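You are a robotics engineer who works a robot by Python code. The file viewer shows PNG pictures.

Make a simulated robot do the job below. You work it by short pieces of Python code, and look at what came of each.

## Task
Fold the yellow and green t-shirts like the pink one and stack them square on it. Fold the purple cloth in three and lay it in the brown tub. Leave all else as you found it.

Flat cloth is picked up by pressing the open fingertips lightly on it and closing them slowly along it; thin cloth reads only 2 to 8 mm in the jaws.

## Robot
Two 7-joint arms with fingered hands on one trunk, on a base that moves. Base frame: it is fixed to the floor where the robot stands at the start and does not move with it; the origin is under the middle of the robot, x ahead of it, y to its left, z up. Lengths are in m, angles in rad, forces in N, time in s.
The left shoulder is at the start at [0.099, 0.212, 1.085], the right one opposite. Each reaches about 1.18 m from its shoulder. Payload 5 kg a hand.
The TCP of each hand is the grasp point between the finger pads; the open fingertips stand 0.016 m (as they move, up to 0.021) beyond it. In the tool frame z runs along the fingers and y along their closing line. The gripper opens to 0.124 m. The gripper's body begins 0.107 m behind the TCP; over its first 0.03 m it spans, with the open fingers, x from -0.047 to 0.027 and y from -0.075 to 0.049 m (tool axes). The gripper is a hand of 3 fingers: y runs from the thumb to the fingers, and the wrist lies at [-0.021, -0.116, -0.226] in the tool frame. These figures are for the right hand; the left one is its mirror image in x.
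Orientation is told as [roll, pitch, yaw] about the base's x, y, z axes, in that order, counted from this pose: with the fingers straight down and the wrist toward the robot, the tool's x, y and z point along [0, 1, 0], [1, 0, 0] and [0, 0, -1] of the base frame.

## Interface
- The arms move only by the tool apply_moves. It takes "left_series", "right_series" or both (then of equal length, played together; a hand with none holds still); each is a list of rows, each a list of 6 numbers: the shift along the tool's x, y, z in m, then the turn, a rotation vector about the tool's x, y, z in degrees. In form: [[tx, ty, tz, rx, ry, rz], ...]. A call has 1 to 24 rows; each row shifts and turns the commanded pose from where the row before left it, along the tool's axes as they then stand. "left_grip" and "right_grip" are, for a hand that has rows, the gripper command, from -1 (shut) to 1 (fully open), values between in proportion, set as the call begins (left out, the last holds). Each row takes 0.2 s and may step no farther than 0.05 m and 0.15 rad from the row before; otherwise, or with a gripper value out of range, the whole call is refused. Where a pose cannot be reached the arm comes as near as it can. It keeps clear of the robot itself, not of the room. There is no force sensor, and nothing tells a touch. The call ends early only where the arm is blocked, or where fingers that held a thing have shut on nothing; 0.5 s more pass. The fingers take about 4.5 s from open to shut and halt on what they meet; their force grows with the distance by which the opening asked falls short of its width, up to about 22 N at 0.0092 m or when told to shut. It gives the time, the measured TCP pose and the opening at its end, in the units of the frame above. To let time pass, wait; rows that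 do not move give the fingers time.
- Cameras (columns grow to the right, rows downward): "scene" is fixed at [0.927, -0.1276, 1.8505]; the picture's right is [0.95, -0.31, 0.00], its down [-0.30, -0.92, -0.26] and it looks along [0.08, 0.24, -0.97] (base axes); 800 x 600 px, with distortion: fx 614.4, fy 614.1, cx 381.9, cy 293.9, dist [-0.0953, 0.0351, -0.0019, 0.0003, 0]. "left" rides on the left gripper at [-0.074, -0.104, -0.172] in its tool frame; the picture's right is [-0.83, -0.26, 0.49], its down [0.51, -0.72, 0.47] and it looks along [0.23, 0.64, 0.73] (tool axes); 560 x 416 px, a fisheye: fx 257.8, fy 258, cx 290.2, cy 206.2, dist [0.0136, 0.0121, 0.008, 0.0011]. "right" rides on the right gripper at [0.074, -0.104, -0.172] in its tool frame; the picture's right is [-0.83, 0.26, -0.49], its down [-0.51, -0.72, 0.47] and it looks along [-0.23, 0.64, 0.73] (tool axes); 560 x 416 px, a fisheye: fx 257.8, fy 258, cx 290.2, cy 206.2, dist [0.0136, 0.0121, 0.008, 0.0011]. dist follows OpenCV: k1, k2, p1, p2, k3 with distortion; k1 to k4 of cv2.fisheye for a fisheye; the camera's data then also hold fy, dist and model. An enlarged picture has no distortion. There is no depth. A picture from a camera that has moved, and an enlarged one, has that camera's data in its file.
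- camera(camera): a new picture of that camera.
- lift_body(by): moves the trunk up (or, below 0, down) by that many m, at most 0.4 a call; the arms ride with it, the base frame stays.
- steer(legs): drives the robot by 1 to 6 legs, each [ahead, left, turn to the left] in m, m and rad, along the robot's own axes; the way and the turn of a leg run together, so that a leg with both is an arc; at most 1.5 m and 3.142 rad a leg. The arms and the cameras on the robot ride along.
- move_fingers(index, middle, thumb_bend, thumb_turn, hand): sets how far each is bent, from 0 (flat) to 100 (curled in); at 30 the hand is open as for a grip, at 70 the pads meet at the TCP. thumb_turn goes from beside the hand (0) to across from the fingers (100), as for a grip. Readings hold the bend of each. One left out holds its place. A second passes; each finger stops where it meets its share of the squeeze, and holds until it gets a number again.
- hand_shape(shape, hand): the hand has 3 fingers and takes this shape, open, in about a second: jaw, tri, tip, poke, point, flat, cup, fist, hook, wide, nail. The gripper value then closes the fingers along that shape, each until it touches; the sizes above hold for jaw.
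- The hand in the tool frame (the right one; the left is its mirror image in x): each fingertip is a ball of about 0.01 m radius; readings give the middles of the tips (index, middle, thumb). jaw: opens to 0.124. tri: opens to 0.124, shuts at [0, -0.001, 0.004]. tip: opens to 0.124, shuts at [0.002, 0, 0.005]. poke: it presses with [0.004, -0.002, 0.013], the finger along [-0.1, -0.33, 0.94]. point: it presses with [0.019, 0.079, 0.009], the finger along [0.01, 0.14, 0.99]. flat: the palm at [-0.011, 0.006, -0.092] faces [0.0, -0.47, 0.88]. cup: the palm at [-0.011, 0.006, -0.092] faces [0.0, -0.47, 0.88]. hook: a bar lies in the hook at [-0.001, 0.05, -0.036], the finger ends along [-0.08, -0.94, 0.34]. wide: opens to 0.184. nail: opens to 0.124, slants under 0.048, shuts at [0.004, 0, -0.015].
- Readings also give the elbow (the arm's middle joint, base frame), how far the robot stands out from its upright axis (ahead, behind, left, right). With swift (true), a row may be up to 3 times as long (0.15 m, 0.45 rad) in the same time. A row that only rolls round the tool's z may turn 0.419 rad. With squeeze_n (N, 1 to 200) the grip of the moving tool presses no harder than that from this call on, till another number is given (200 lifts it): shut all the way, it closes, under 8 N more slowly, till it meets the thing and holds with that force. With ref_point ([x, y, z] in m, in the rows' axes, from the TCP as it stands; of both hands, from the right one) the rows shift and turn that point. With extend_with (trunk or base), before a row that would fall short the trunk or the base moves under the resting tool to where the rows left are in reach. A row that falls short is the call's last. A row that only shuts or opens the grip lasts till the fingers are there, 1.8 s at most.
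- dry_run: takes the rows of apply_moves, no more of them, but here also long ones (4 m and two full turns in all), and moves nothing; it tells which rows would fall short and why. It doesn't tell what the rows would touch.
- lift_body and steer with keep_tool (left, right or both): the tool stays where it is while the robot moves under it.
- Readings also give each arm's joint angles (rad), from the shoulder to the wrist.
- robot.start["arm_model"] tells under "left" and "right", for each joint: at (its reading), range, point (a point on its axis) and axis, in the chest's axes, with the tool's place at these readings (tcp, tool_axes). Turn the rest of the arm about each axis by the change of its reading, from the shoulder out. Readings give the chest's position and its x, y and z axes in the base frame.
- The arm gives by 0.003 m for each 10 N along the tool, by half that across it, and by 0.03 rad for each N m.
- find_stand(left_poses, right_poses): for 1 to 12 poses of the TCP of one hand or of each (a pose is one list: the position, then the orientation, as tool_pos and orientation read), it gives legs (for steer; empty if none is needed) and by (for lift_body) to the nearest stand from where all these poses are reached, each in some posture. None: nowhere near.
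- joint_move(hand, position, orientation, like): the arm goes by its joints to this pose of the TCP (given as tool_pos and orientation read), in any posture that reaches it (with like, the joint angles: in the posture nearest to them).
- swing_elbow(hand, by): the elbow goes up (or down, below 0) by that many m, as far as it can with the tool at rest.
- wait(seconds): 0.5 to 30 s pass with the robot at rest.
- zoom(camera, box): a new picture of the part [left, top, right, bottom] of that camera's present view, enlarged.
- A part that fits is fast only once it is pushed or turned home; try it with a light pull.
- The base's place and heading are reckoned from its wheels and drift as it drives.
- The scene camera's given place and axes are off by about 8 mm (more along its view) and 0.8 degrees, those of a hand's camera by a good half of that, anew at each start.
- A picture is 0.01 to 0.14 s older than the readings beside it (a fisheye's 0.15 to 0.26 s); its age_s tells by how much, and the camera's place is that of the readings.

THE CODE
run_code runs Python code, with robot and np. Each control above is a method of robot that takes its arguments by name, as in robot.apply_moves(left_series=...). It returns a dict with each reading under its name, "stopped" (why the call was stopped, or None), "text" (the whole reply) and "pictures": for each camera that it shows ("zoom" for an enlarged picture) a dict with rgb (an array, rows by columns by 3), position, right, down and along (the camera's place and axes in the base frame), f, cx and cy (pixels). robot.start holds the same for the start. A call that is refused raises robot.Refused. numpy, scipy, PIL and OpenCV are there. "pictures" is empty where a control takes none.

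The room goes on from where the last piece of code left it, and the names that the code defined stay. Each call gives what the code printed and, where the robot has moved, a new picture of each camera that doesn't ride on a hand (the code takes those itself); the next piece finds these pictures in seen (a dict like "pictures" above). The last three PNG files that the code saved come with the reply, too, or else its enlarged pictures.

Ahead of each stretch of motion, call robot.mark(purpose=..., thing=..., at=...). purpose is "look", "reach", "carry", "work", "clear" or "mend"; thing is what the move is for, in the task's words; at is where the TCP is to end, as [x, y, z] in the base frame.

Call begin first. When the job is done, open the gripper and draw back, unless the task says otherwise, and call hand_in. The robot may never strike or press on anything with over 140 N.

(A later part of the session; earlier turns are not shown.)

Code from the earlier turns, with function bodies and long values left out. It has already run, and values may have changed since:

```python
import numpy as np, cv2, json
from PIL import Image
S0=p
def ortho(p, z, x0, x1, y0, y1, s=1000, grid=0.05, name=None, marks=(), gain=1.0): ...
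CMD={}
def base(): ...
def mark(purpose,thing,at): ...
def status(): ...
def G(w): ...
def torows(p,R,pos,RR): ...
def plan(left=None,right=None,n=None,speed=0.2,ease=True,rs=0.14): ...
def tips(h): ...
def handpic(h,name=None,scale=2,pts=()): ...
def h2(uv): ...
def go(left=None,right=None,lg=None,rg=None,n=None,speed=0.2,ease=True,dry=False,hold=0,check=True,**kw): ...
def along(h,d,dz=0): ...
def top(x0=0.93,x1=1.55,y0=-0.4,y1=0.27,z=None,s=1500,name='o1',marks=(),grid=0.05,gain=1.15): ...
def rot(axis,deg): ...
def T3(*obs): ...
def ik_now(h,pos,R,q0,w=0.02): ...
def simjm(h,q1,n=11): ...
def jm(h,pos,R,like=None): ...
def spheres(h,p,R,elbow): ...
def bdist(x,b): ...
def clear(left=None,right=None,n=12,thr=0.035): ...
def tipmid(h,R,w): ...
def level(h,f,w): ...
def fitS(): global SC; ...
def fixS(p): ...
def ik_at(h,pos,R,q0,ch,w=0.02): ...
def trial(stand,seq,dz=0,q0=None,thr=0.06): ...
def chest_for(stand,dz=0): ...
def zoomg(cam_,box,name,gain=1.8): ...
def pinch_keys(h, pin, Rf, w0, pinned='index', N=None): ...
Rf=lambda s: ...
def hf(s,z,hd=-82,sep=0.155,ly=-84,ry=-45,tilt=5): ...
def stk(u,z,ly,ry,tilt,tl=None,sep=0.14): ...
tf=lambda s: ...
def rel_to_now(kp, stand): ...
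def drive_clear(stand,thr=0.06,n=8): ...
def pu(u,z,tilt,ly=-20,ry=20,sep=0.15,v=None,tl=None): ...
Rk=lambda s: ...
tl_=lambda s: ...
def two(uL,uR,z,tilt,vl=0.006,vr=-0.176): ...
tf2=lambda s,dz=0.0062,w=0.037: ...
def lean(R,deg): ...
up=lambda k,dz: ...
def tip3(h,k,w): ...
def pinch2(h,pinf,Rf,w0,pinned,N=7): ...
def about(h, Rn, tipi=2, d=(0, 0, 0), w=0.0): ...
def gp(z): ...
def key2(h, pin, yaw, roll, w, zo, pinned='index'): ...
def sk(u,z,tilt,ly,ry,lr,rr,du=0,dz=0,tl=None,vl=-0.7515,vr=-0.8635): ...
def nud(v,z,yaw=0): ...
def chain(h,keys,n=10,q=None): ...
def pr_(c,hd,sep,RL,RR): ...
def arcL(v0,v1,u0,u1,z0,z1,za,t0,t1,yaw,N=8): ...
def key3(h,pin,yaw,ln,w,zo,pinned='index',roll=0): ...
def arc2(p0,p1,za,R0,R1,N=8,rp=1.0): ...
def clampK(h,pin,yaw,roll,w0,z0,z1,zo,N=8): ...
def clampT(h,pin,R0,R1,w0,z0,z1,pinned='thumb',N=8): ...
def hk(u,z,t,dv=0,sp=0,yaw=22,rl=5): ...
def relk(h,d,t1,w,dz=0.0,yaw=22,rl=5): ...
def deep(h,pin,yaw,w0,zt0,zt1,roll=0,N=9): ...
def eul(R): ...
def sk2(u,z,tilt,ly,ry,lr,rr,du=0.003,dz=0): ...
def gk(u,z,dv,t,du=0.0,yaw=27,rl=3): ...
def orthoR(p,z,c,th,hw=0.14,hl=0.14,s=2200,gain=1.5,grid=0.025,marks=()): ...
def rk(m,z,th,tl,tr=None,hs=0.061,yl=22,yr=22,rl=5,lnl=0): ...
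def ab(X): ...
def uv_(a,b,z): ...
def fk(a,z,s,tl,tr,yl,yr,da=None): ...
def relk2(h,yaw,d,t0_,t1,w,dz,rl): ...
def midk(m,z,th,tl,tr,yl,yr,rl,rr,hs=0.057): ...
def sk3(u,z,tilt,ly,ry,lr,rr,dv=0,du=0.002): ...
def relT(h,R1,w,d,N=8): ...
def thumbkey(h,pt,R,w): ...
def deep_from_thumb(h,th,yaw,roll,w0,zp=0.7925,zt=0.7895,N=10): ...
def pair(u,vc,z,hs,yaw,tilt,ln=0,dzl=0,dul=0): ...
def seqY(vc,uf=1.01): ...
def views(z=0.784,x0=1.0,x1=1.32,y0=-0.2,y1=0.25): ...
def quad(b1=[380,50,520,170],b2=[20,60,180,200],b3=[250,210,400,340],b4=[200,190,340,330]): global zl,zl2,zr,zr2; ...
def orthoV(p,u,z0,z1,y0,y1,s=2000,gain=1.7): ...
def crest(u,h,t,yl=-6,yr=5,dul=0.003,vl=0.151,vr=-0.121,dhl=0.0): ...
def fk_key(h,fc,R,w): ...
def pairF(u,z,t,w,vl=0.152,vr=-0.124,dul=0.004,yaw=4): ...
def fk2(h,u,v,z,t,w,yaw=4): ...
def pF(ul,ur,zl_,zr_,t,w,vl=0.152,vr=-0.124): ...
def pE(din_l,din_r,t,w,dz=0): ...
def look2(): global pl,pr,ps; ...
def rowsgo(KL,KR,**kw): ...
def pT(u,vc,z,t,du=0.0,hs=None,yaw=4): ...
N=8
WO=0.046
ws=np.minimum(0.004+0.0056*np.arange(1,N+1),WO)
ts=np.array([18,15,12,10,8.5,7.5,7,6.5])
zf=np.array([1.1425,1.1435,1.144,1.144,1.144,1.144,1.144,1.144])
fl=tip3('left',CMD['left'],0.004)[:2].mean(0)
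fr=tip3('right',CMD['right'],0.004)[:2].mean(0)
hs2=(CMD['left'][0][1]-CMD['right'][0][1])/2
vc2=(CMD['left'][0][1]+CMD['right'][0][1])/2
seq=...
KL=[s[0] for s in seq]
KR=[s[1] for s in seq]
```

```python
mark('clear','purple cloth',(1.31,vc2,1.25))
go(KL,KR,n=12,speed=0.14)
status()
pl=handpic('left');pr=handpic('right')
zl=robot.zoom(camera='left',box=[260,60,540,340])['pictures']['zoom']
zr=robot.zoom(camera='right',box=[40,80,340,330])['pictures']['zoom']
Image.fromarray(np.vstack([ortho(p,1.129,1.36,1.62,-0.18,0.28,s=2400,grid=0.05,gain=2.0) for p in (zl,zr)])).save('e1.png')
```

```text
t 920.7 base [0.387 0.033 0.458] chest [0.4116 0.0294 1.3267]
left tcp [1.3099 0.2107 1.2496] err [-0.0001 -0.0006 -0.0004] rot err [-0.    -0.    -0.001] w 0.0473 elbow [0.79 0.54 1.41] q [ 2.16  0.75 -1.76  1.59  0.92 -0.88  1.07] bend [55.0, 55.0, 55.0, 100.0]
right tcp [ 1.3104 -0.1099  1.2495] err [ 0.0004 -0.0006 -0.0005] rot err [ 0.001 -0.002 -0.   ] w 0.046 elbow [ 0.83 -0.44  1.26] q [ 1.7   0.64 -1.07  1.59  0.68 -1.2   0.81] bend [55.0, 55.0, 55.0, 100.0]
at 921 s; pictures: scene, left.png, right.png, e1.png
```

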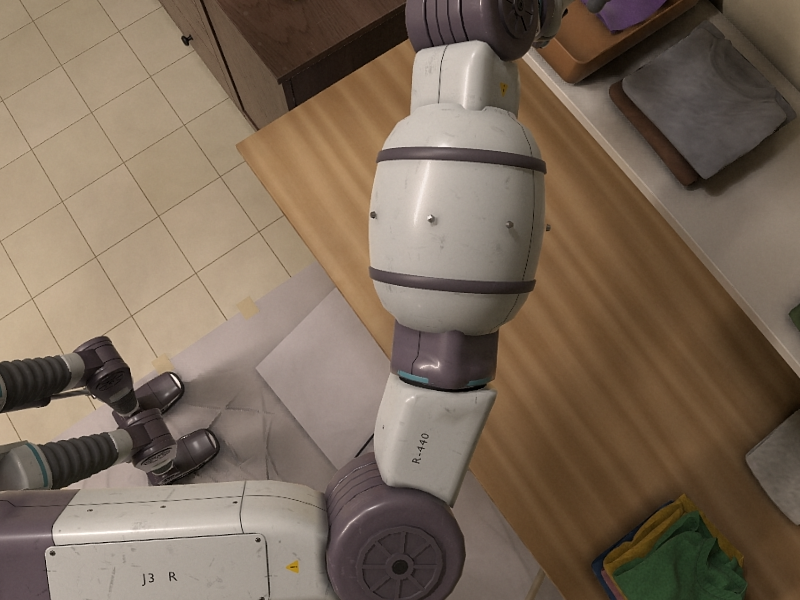

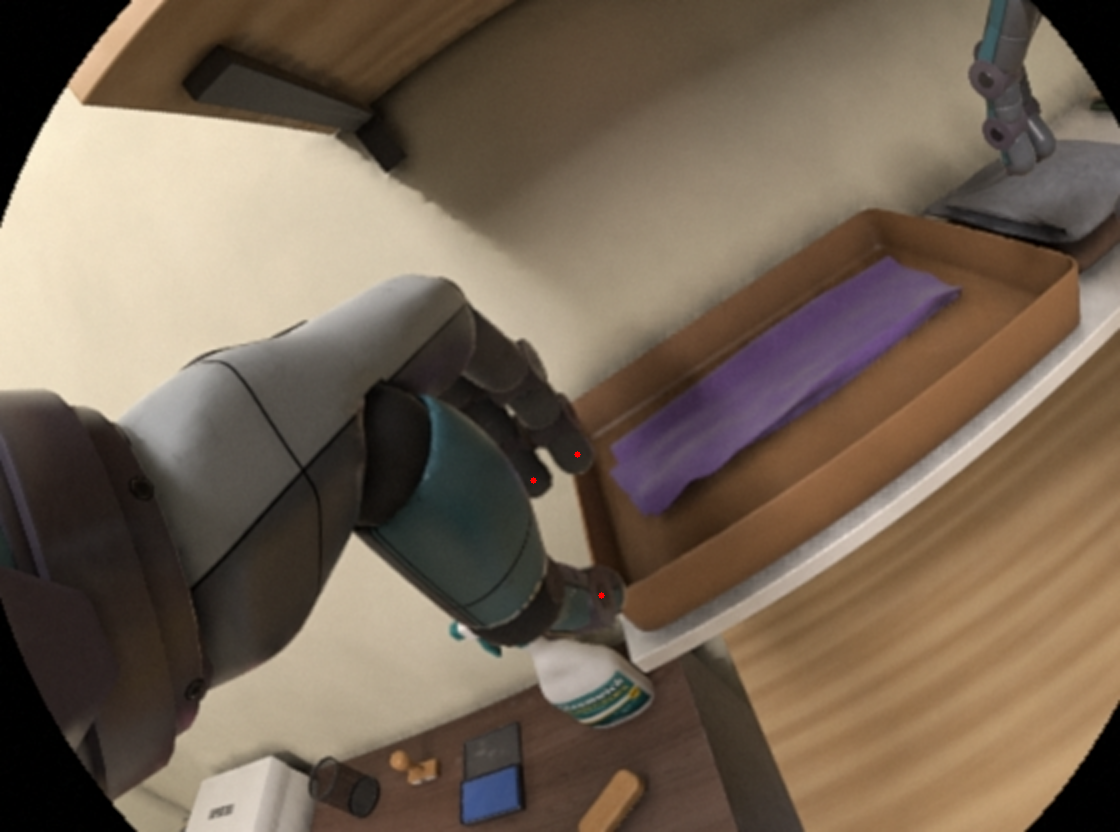

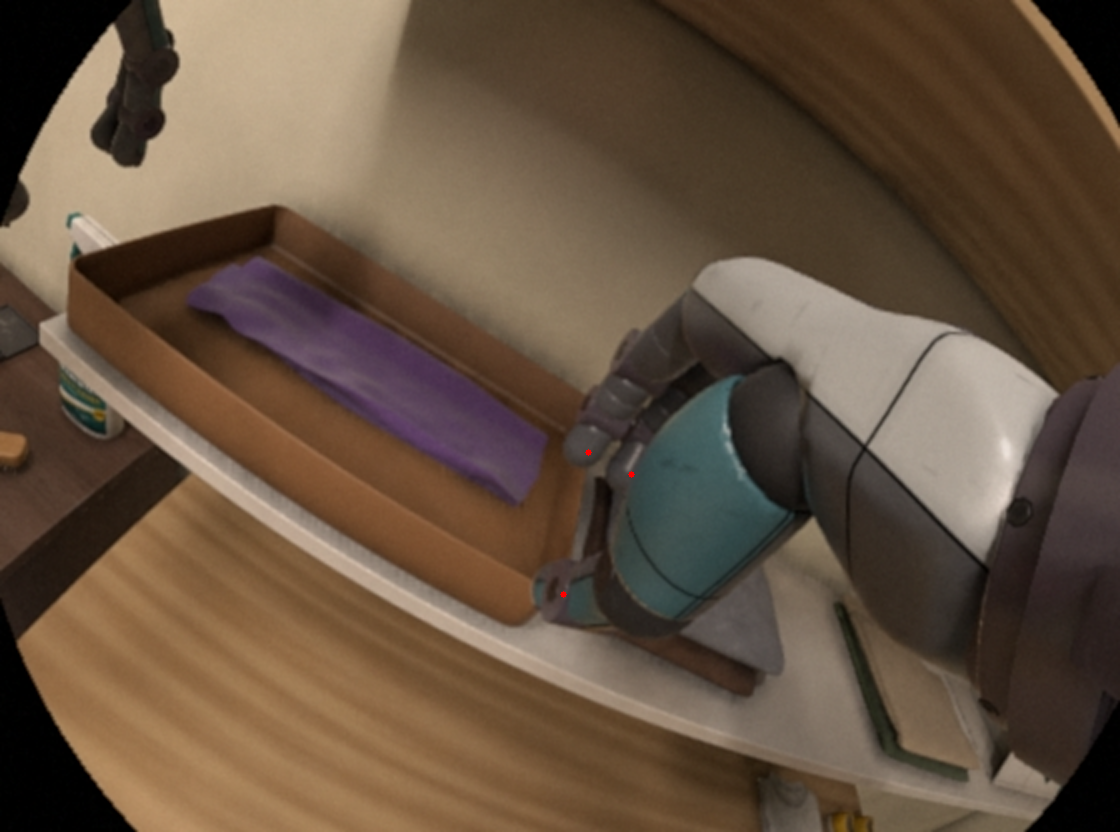

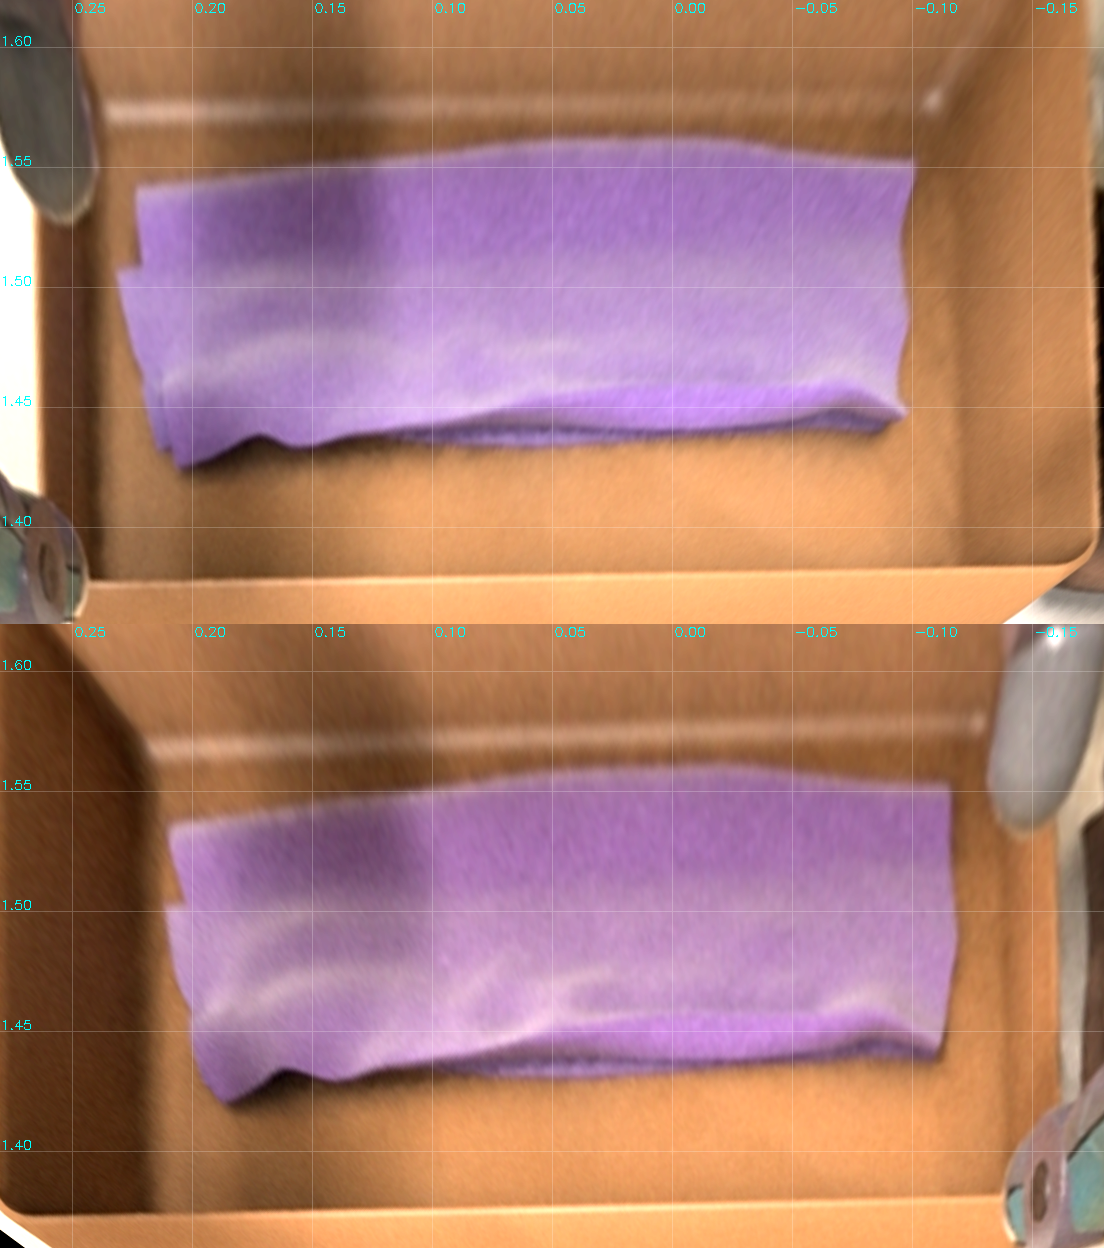

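```python
seq=[pT(1.20,vc2,1.235,24,hs=0.17),pT(1.08,0.035,1.13,26,hs=0.19)]
KL=[s[0] for s in seq];KR=[s[1] for s in seq]
clear(KL,KR,n=12,thr=0.06); print(go(KL,KR,speed=0.18,dry=True))
zs=zoomg('scene',[570,470,770,600],'z1',1.9)
Image.fromarray(np.clip(S0['rgb']*1.3,0,255).astype(np.uint8)).save('s0.png')
```

```text
left end q [ 2.03  1.09 -1.82  2.28  0.42 -1.1   1.48] elbow [0.68 0.65 1.34]
right end q [ 1.39  1.04 -1.08  2.28  0.42 -1.26  1.17] elbow [ 0.68 -0.58  1.2 ]
clear N 12 {}
N 8 ['every row is in reach']
True
at 921 s; pictures: scene, z1.png, s0.png
```

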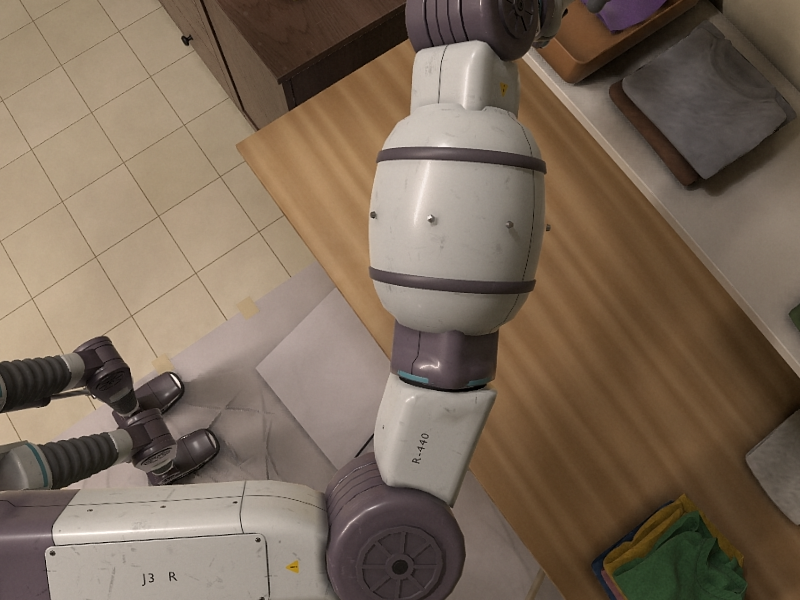

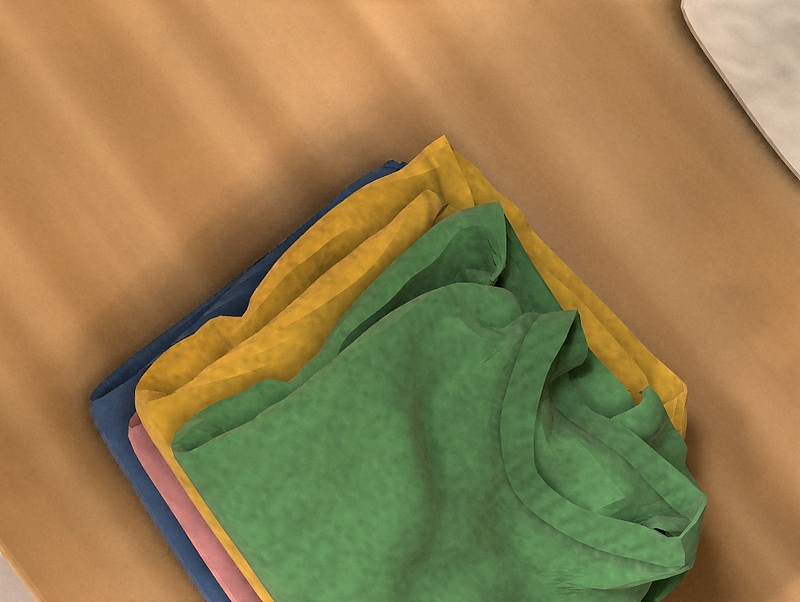

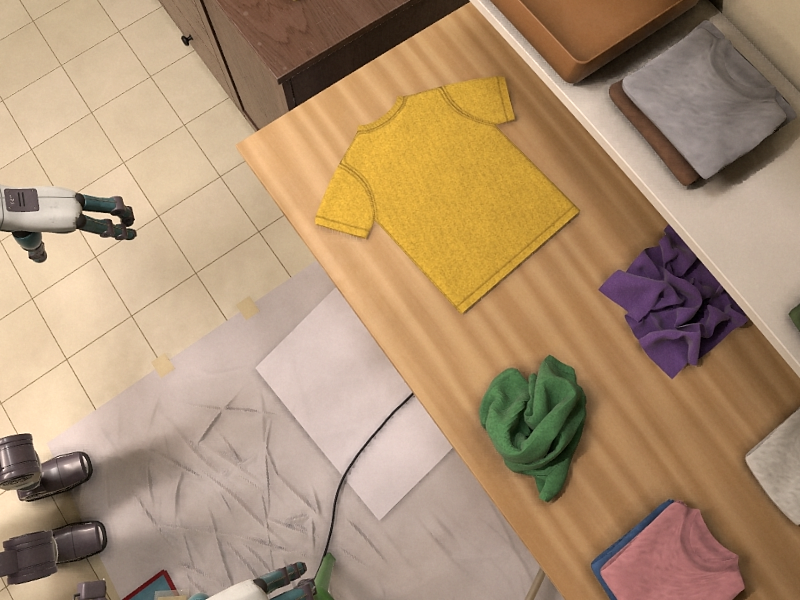

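```python
mark('clear','purple cloth',(1.08,0.035,1.13))
go(KL,KR,lg=1,rg=1,n=13,speed=0.18)
status()
zs=zoomg('scene',[460,0,720,130],'z1',1.7)
pr=handpic('right'); pl=handpic('left')
```

```text
t 923.8 base [0.387 0.033 0.458] chest [0.4123 0.0293 1.3262]
left tcp [1.0798 0.2253 1.129 ] err [-0.0002  0.0003 -0.001 ] rot err [0.002 0.002 0.002] w 0.1232 elbow [0.68 0.65 1.35] q [ 2.04  1.09 -1.83  2.28  0.42 -1.1   1.49] bend [30.0, 30.0, 30.0, 97.0]
right tcp [ 1.081  -0.1561  1.1288] err [ 0.001  -0.0011 -0.0012] rot err [ 0.    -0.     0.001] w 0.1173 elbow [ 0.68 -0.58  1.2 ] q [ 1.39  1.04 -1.09  2.28  0.42 -1.25  1.17] bend [31.0, 30.0, 34.0, 97.0]
at 925 s; pictures: scene, z1.png, right.png, left.png
```

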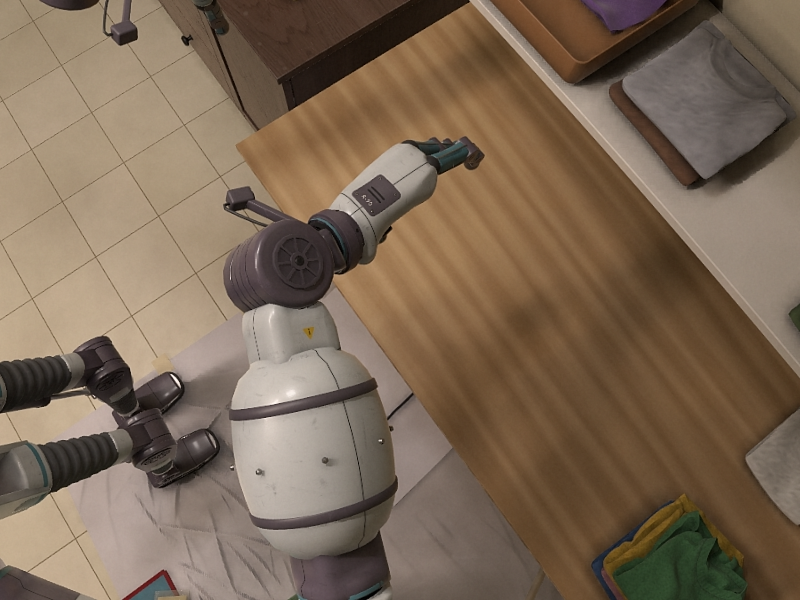

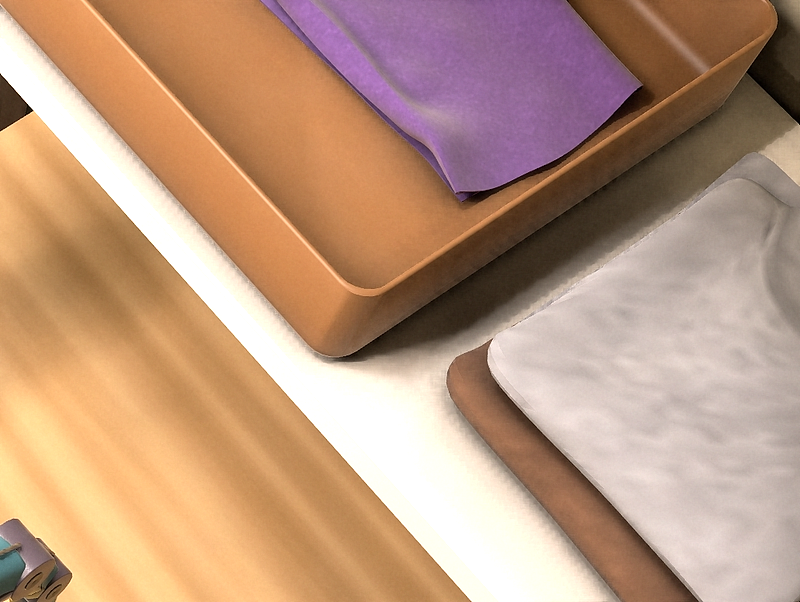

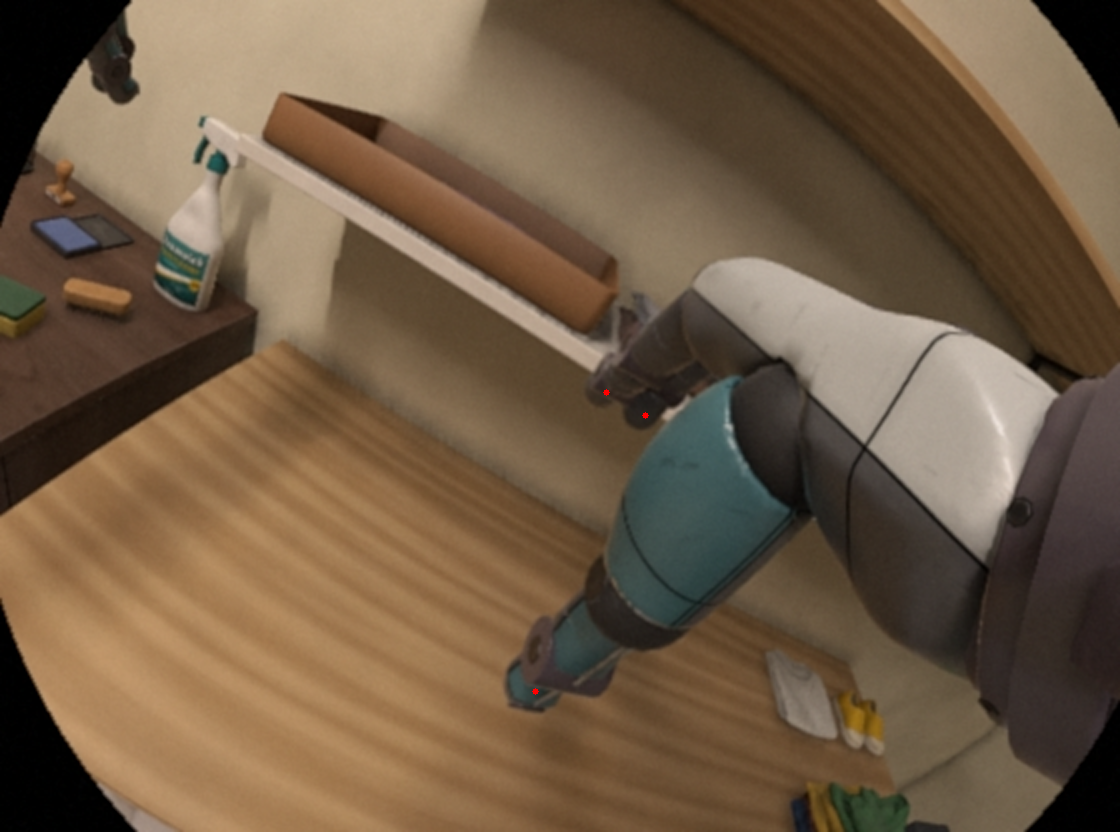

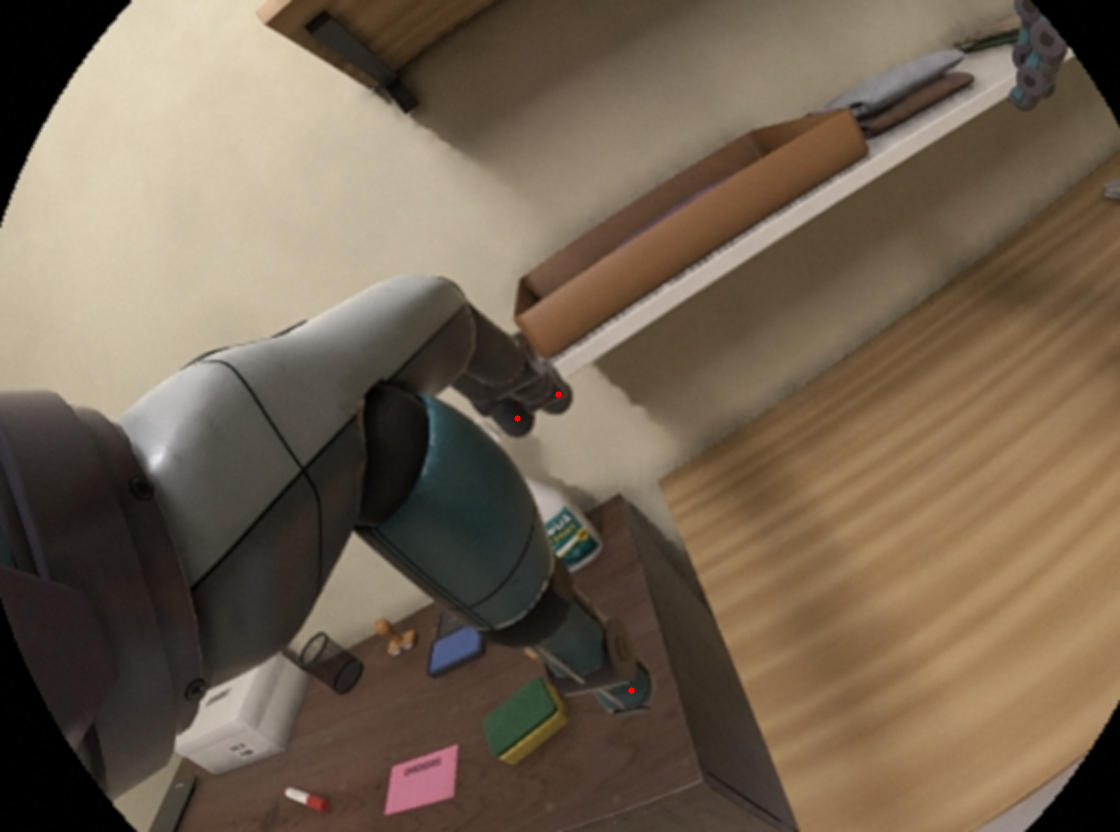

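```python
zr=zoomg('right',[375,370,475,416],'z2',1.6)
ps=top(0.98,1.3,-0.98,-0.64,z=0.86,s=2500,gain=1.7)
```

```text
at 927 s; pictures: z2.png, o1.png
```

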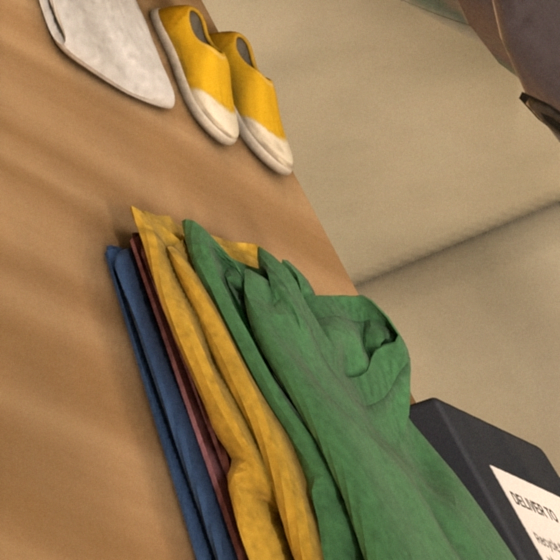

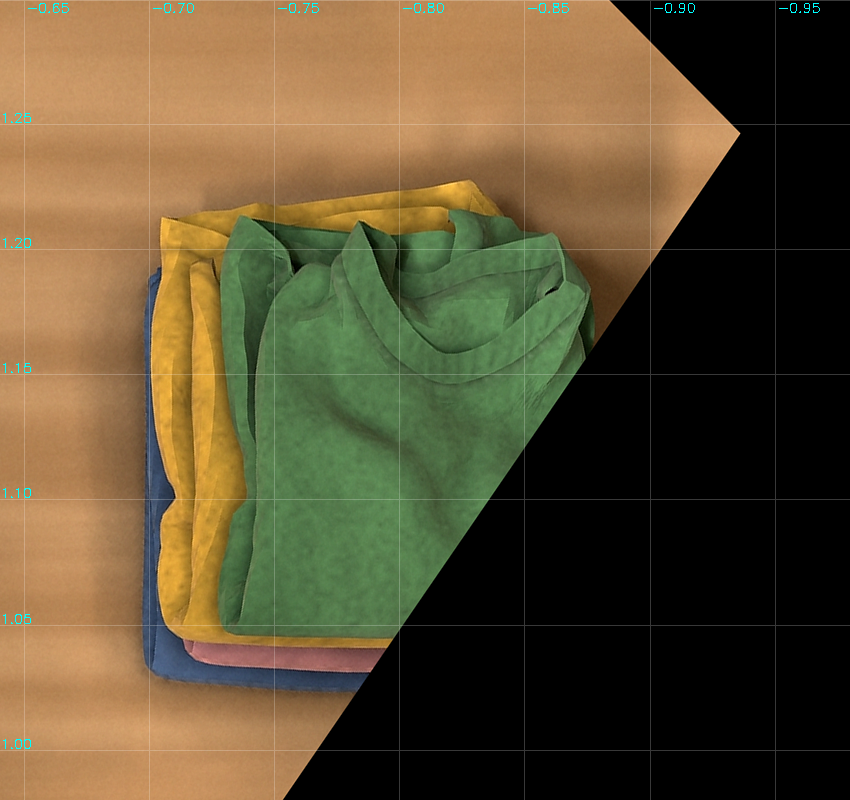

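Request:
hand_in()

```text
Handed in.
```

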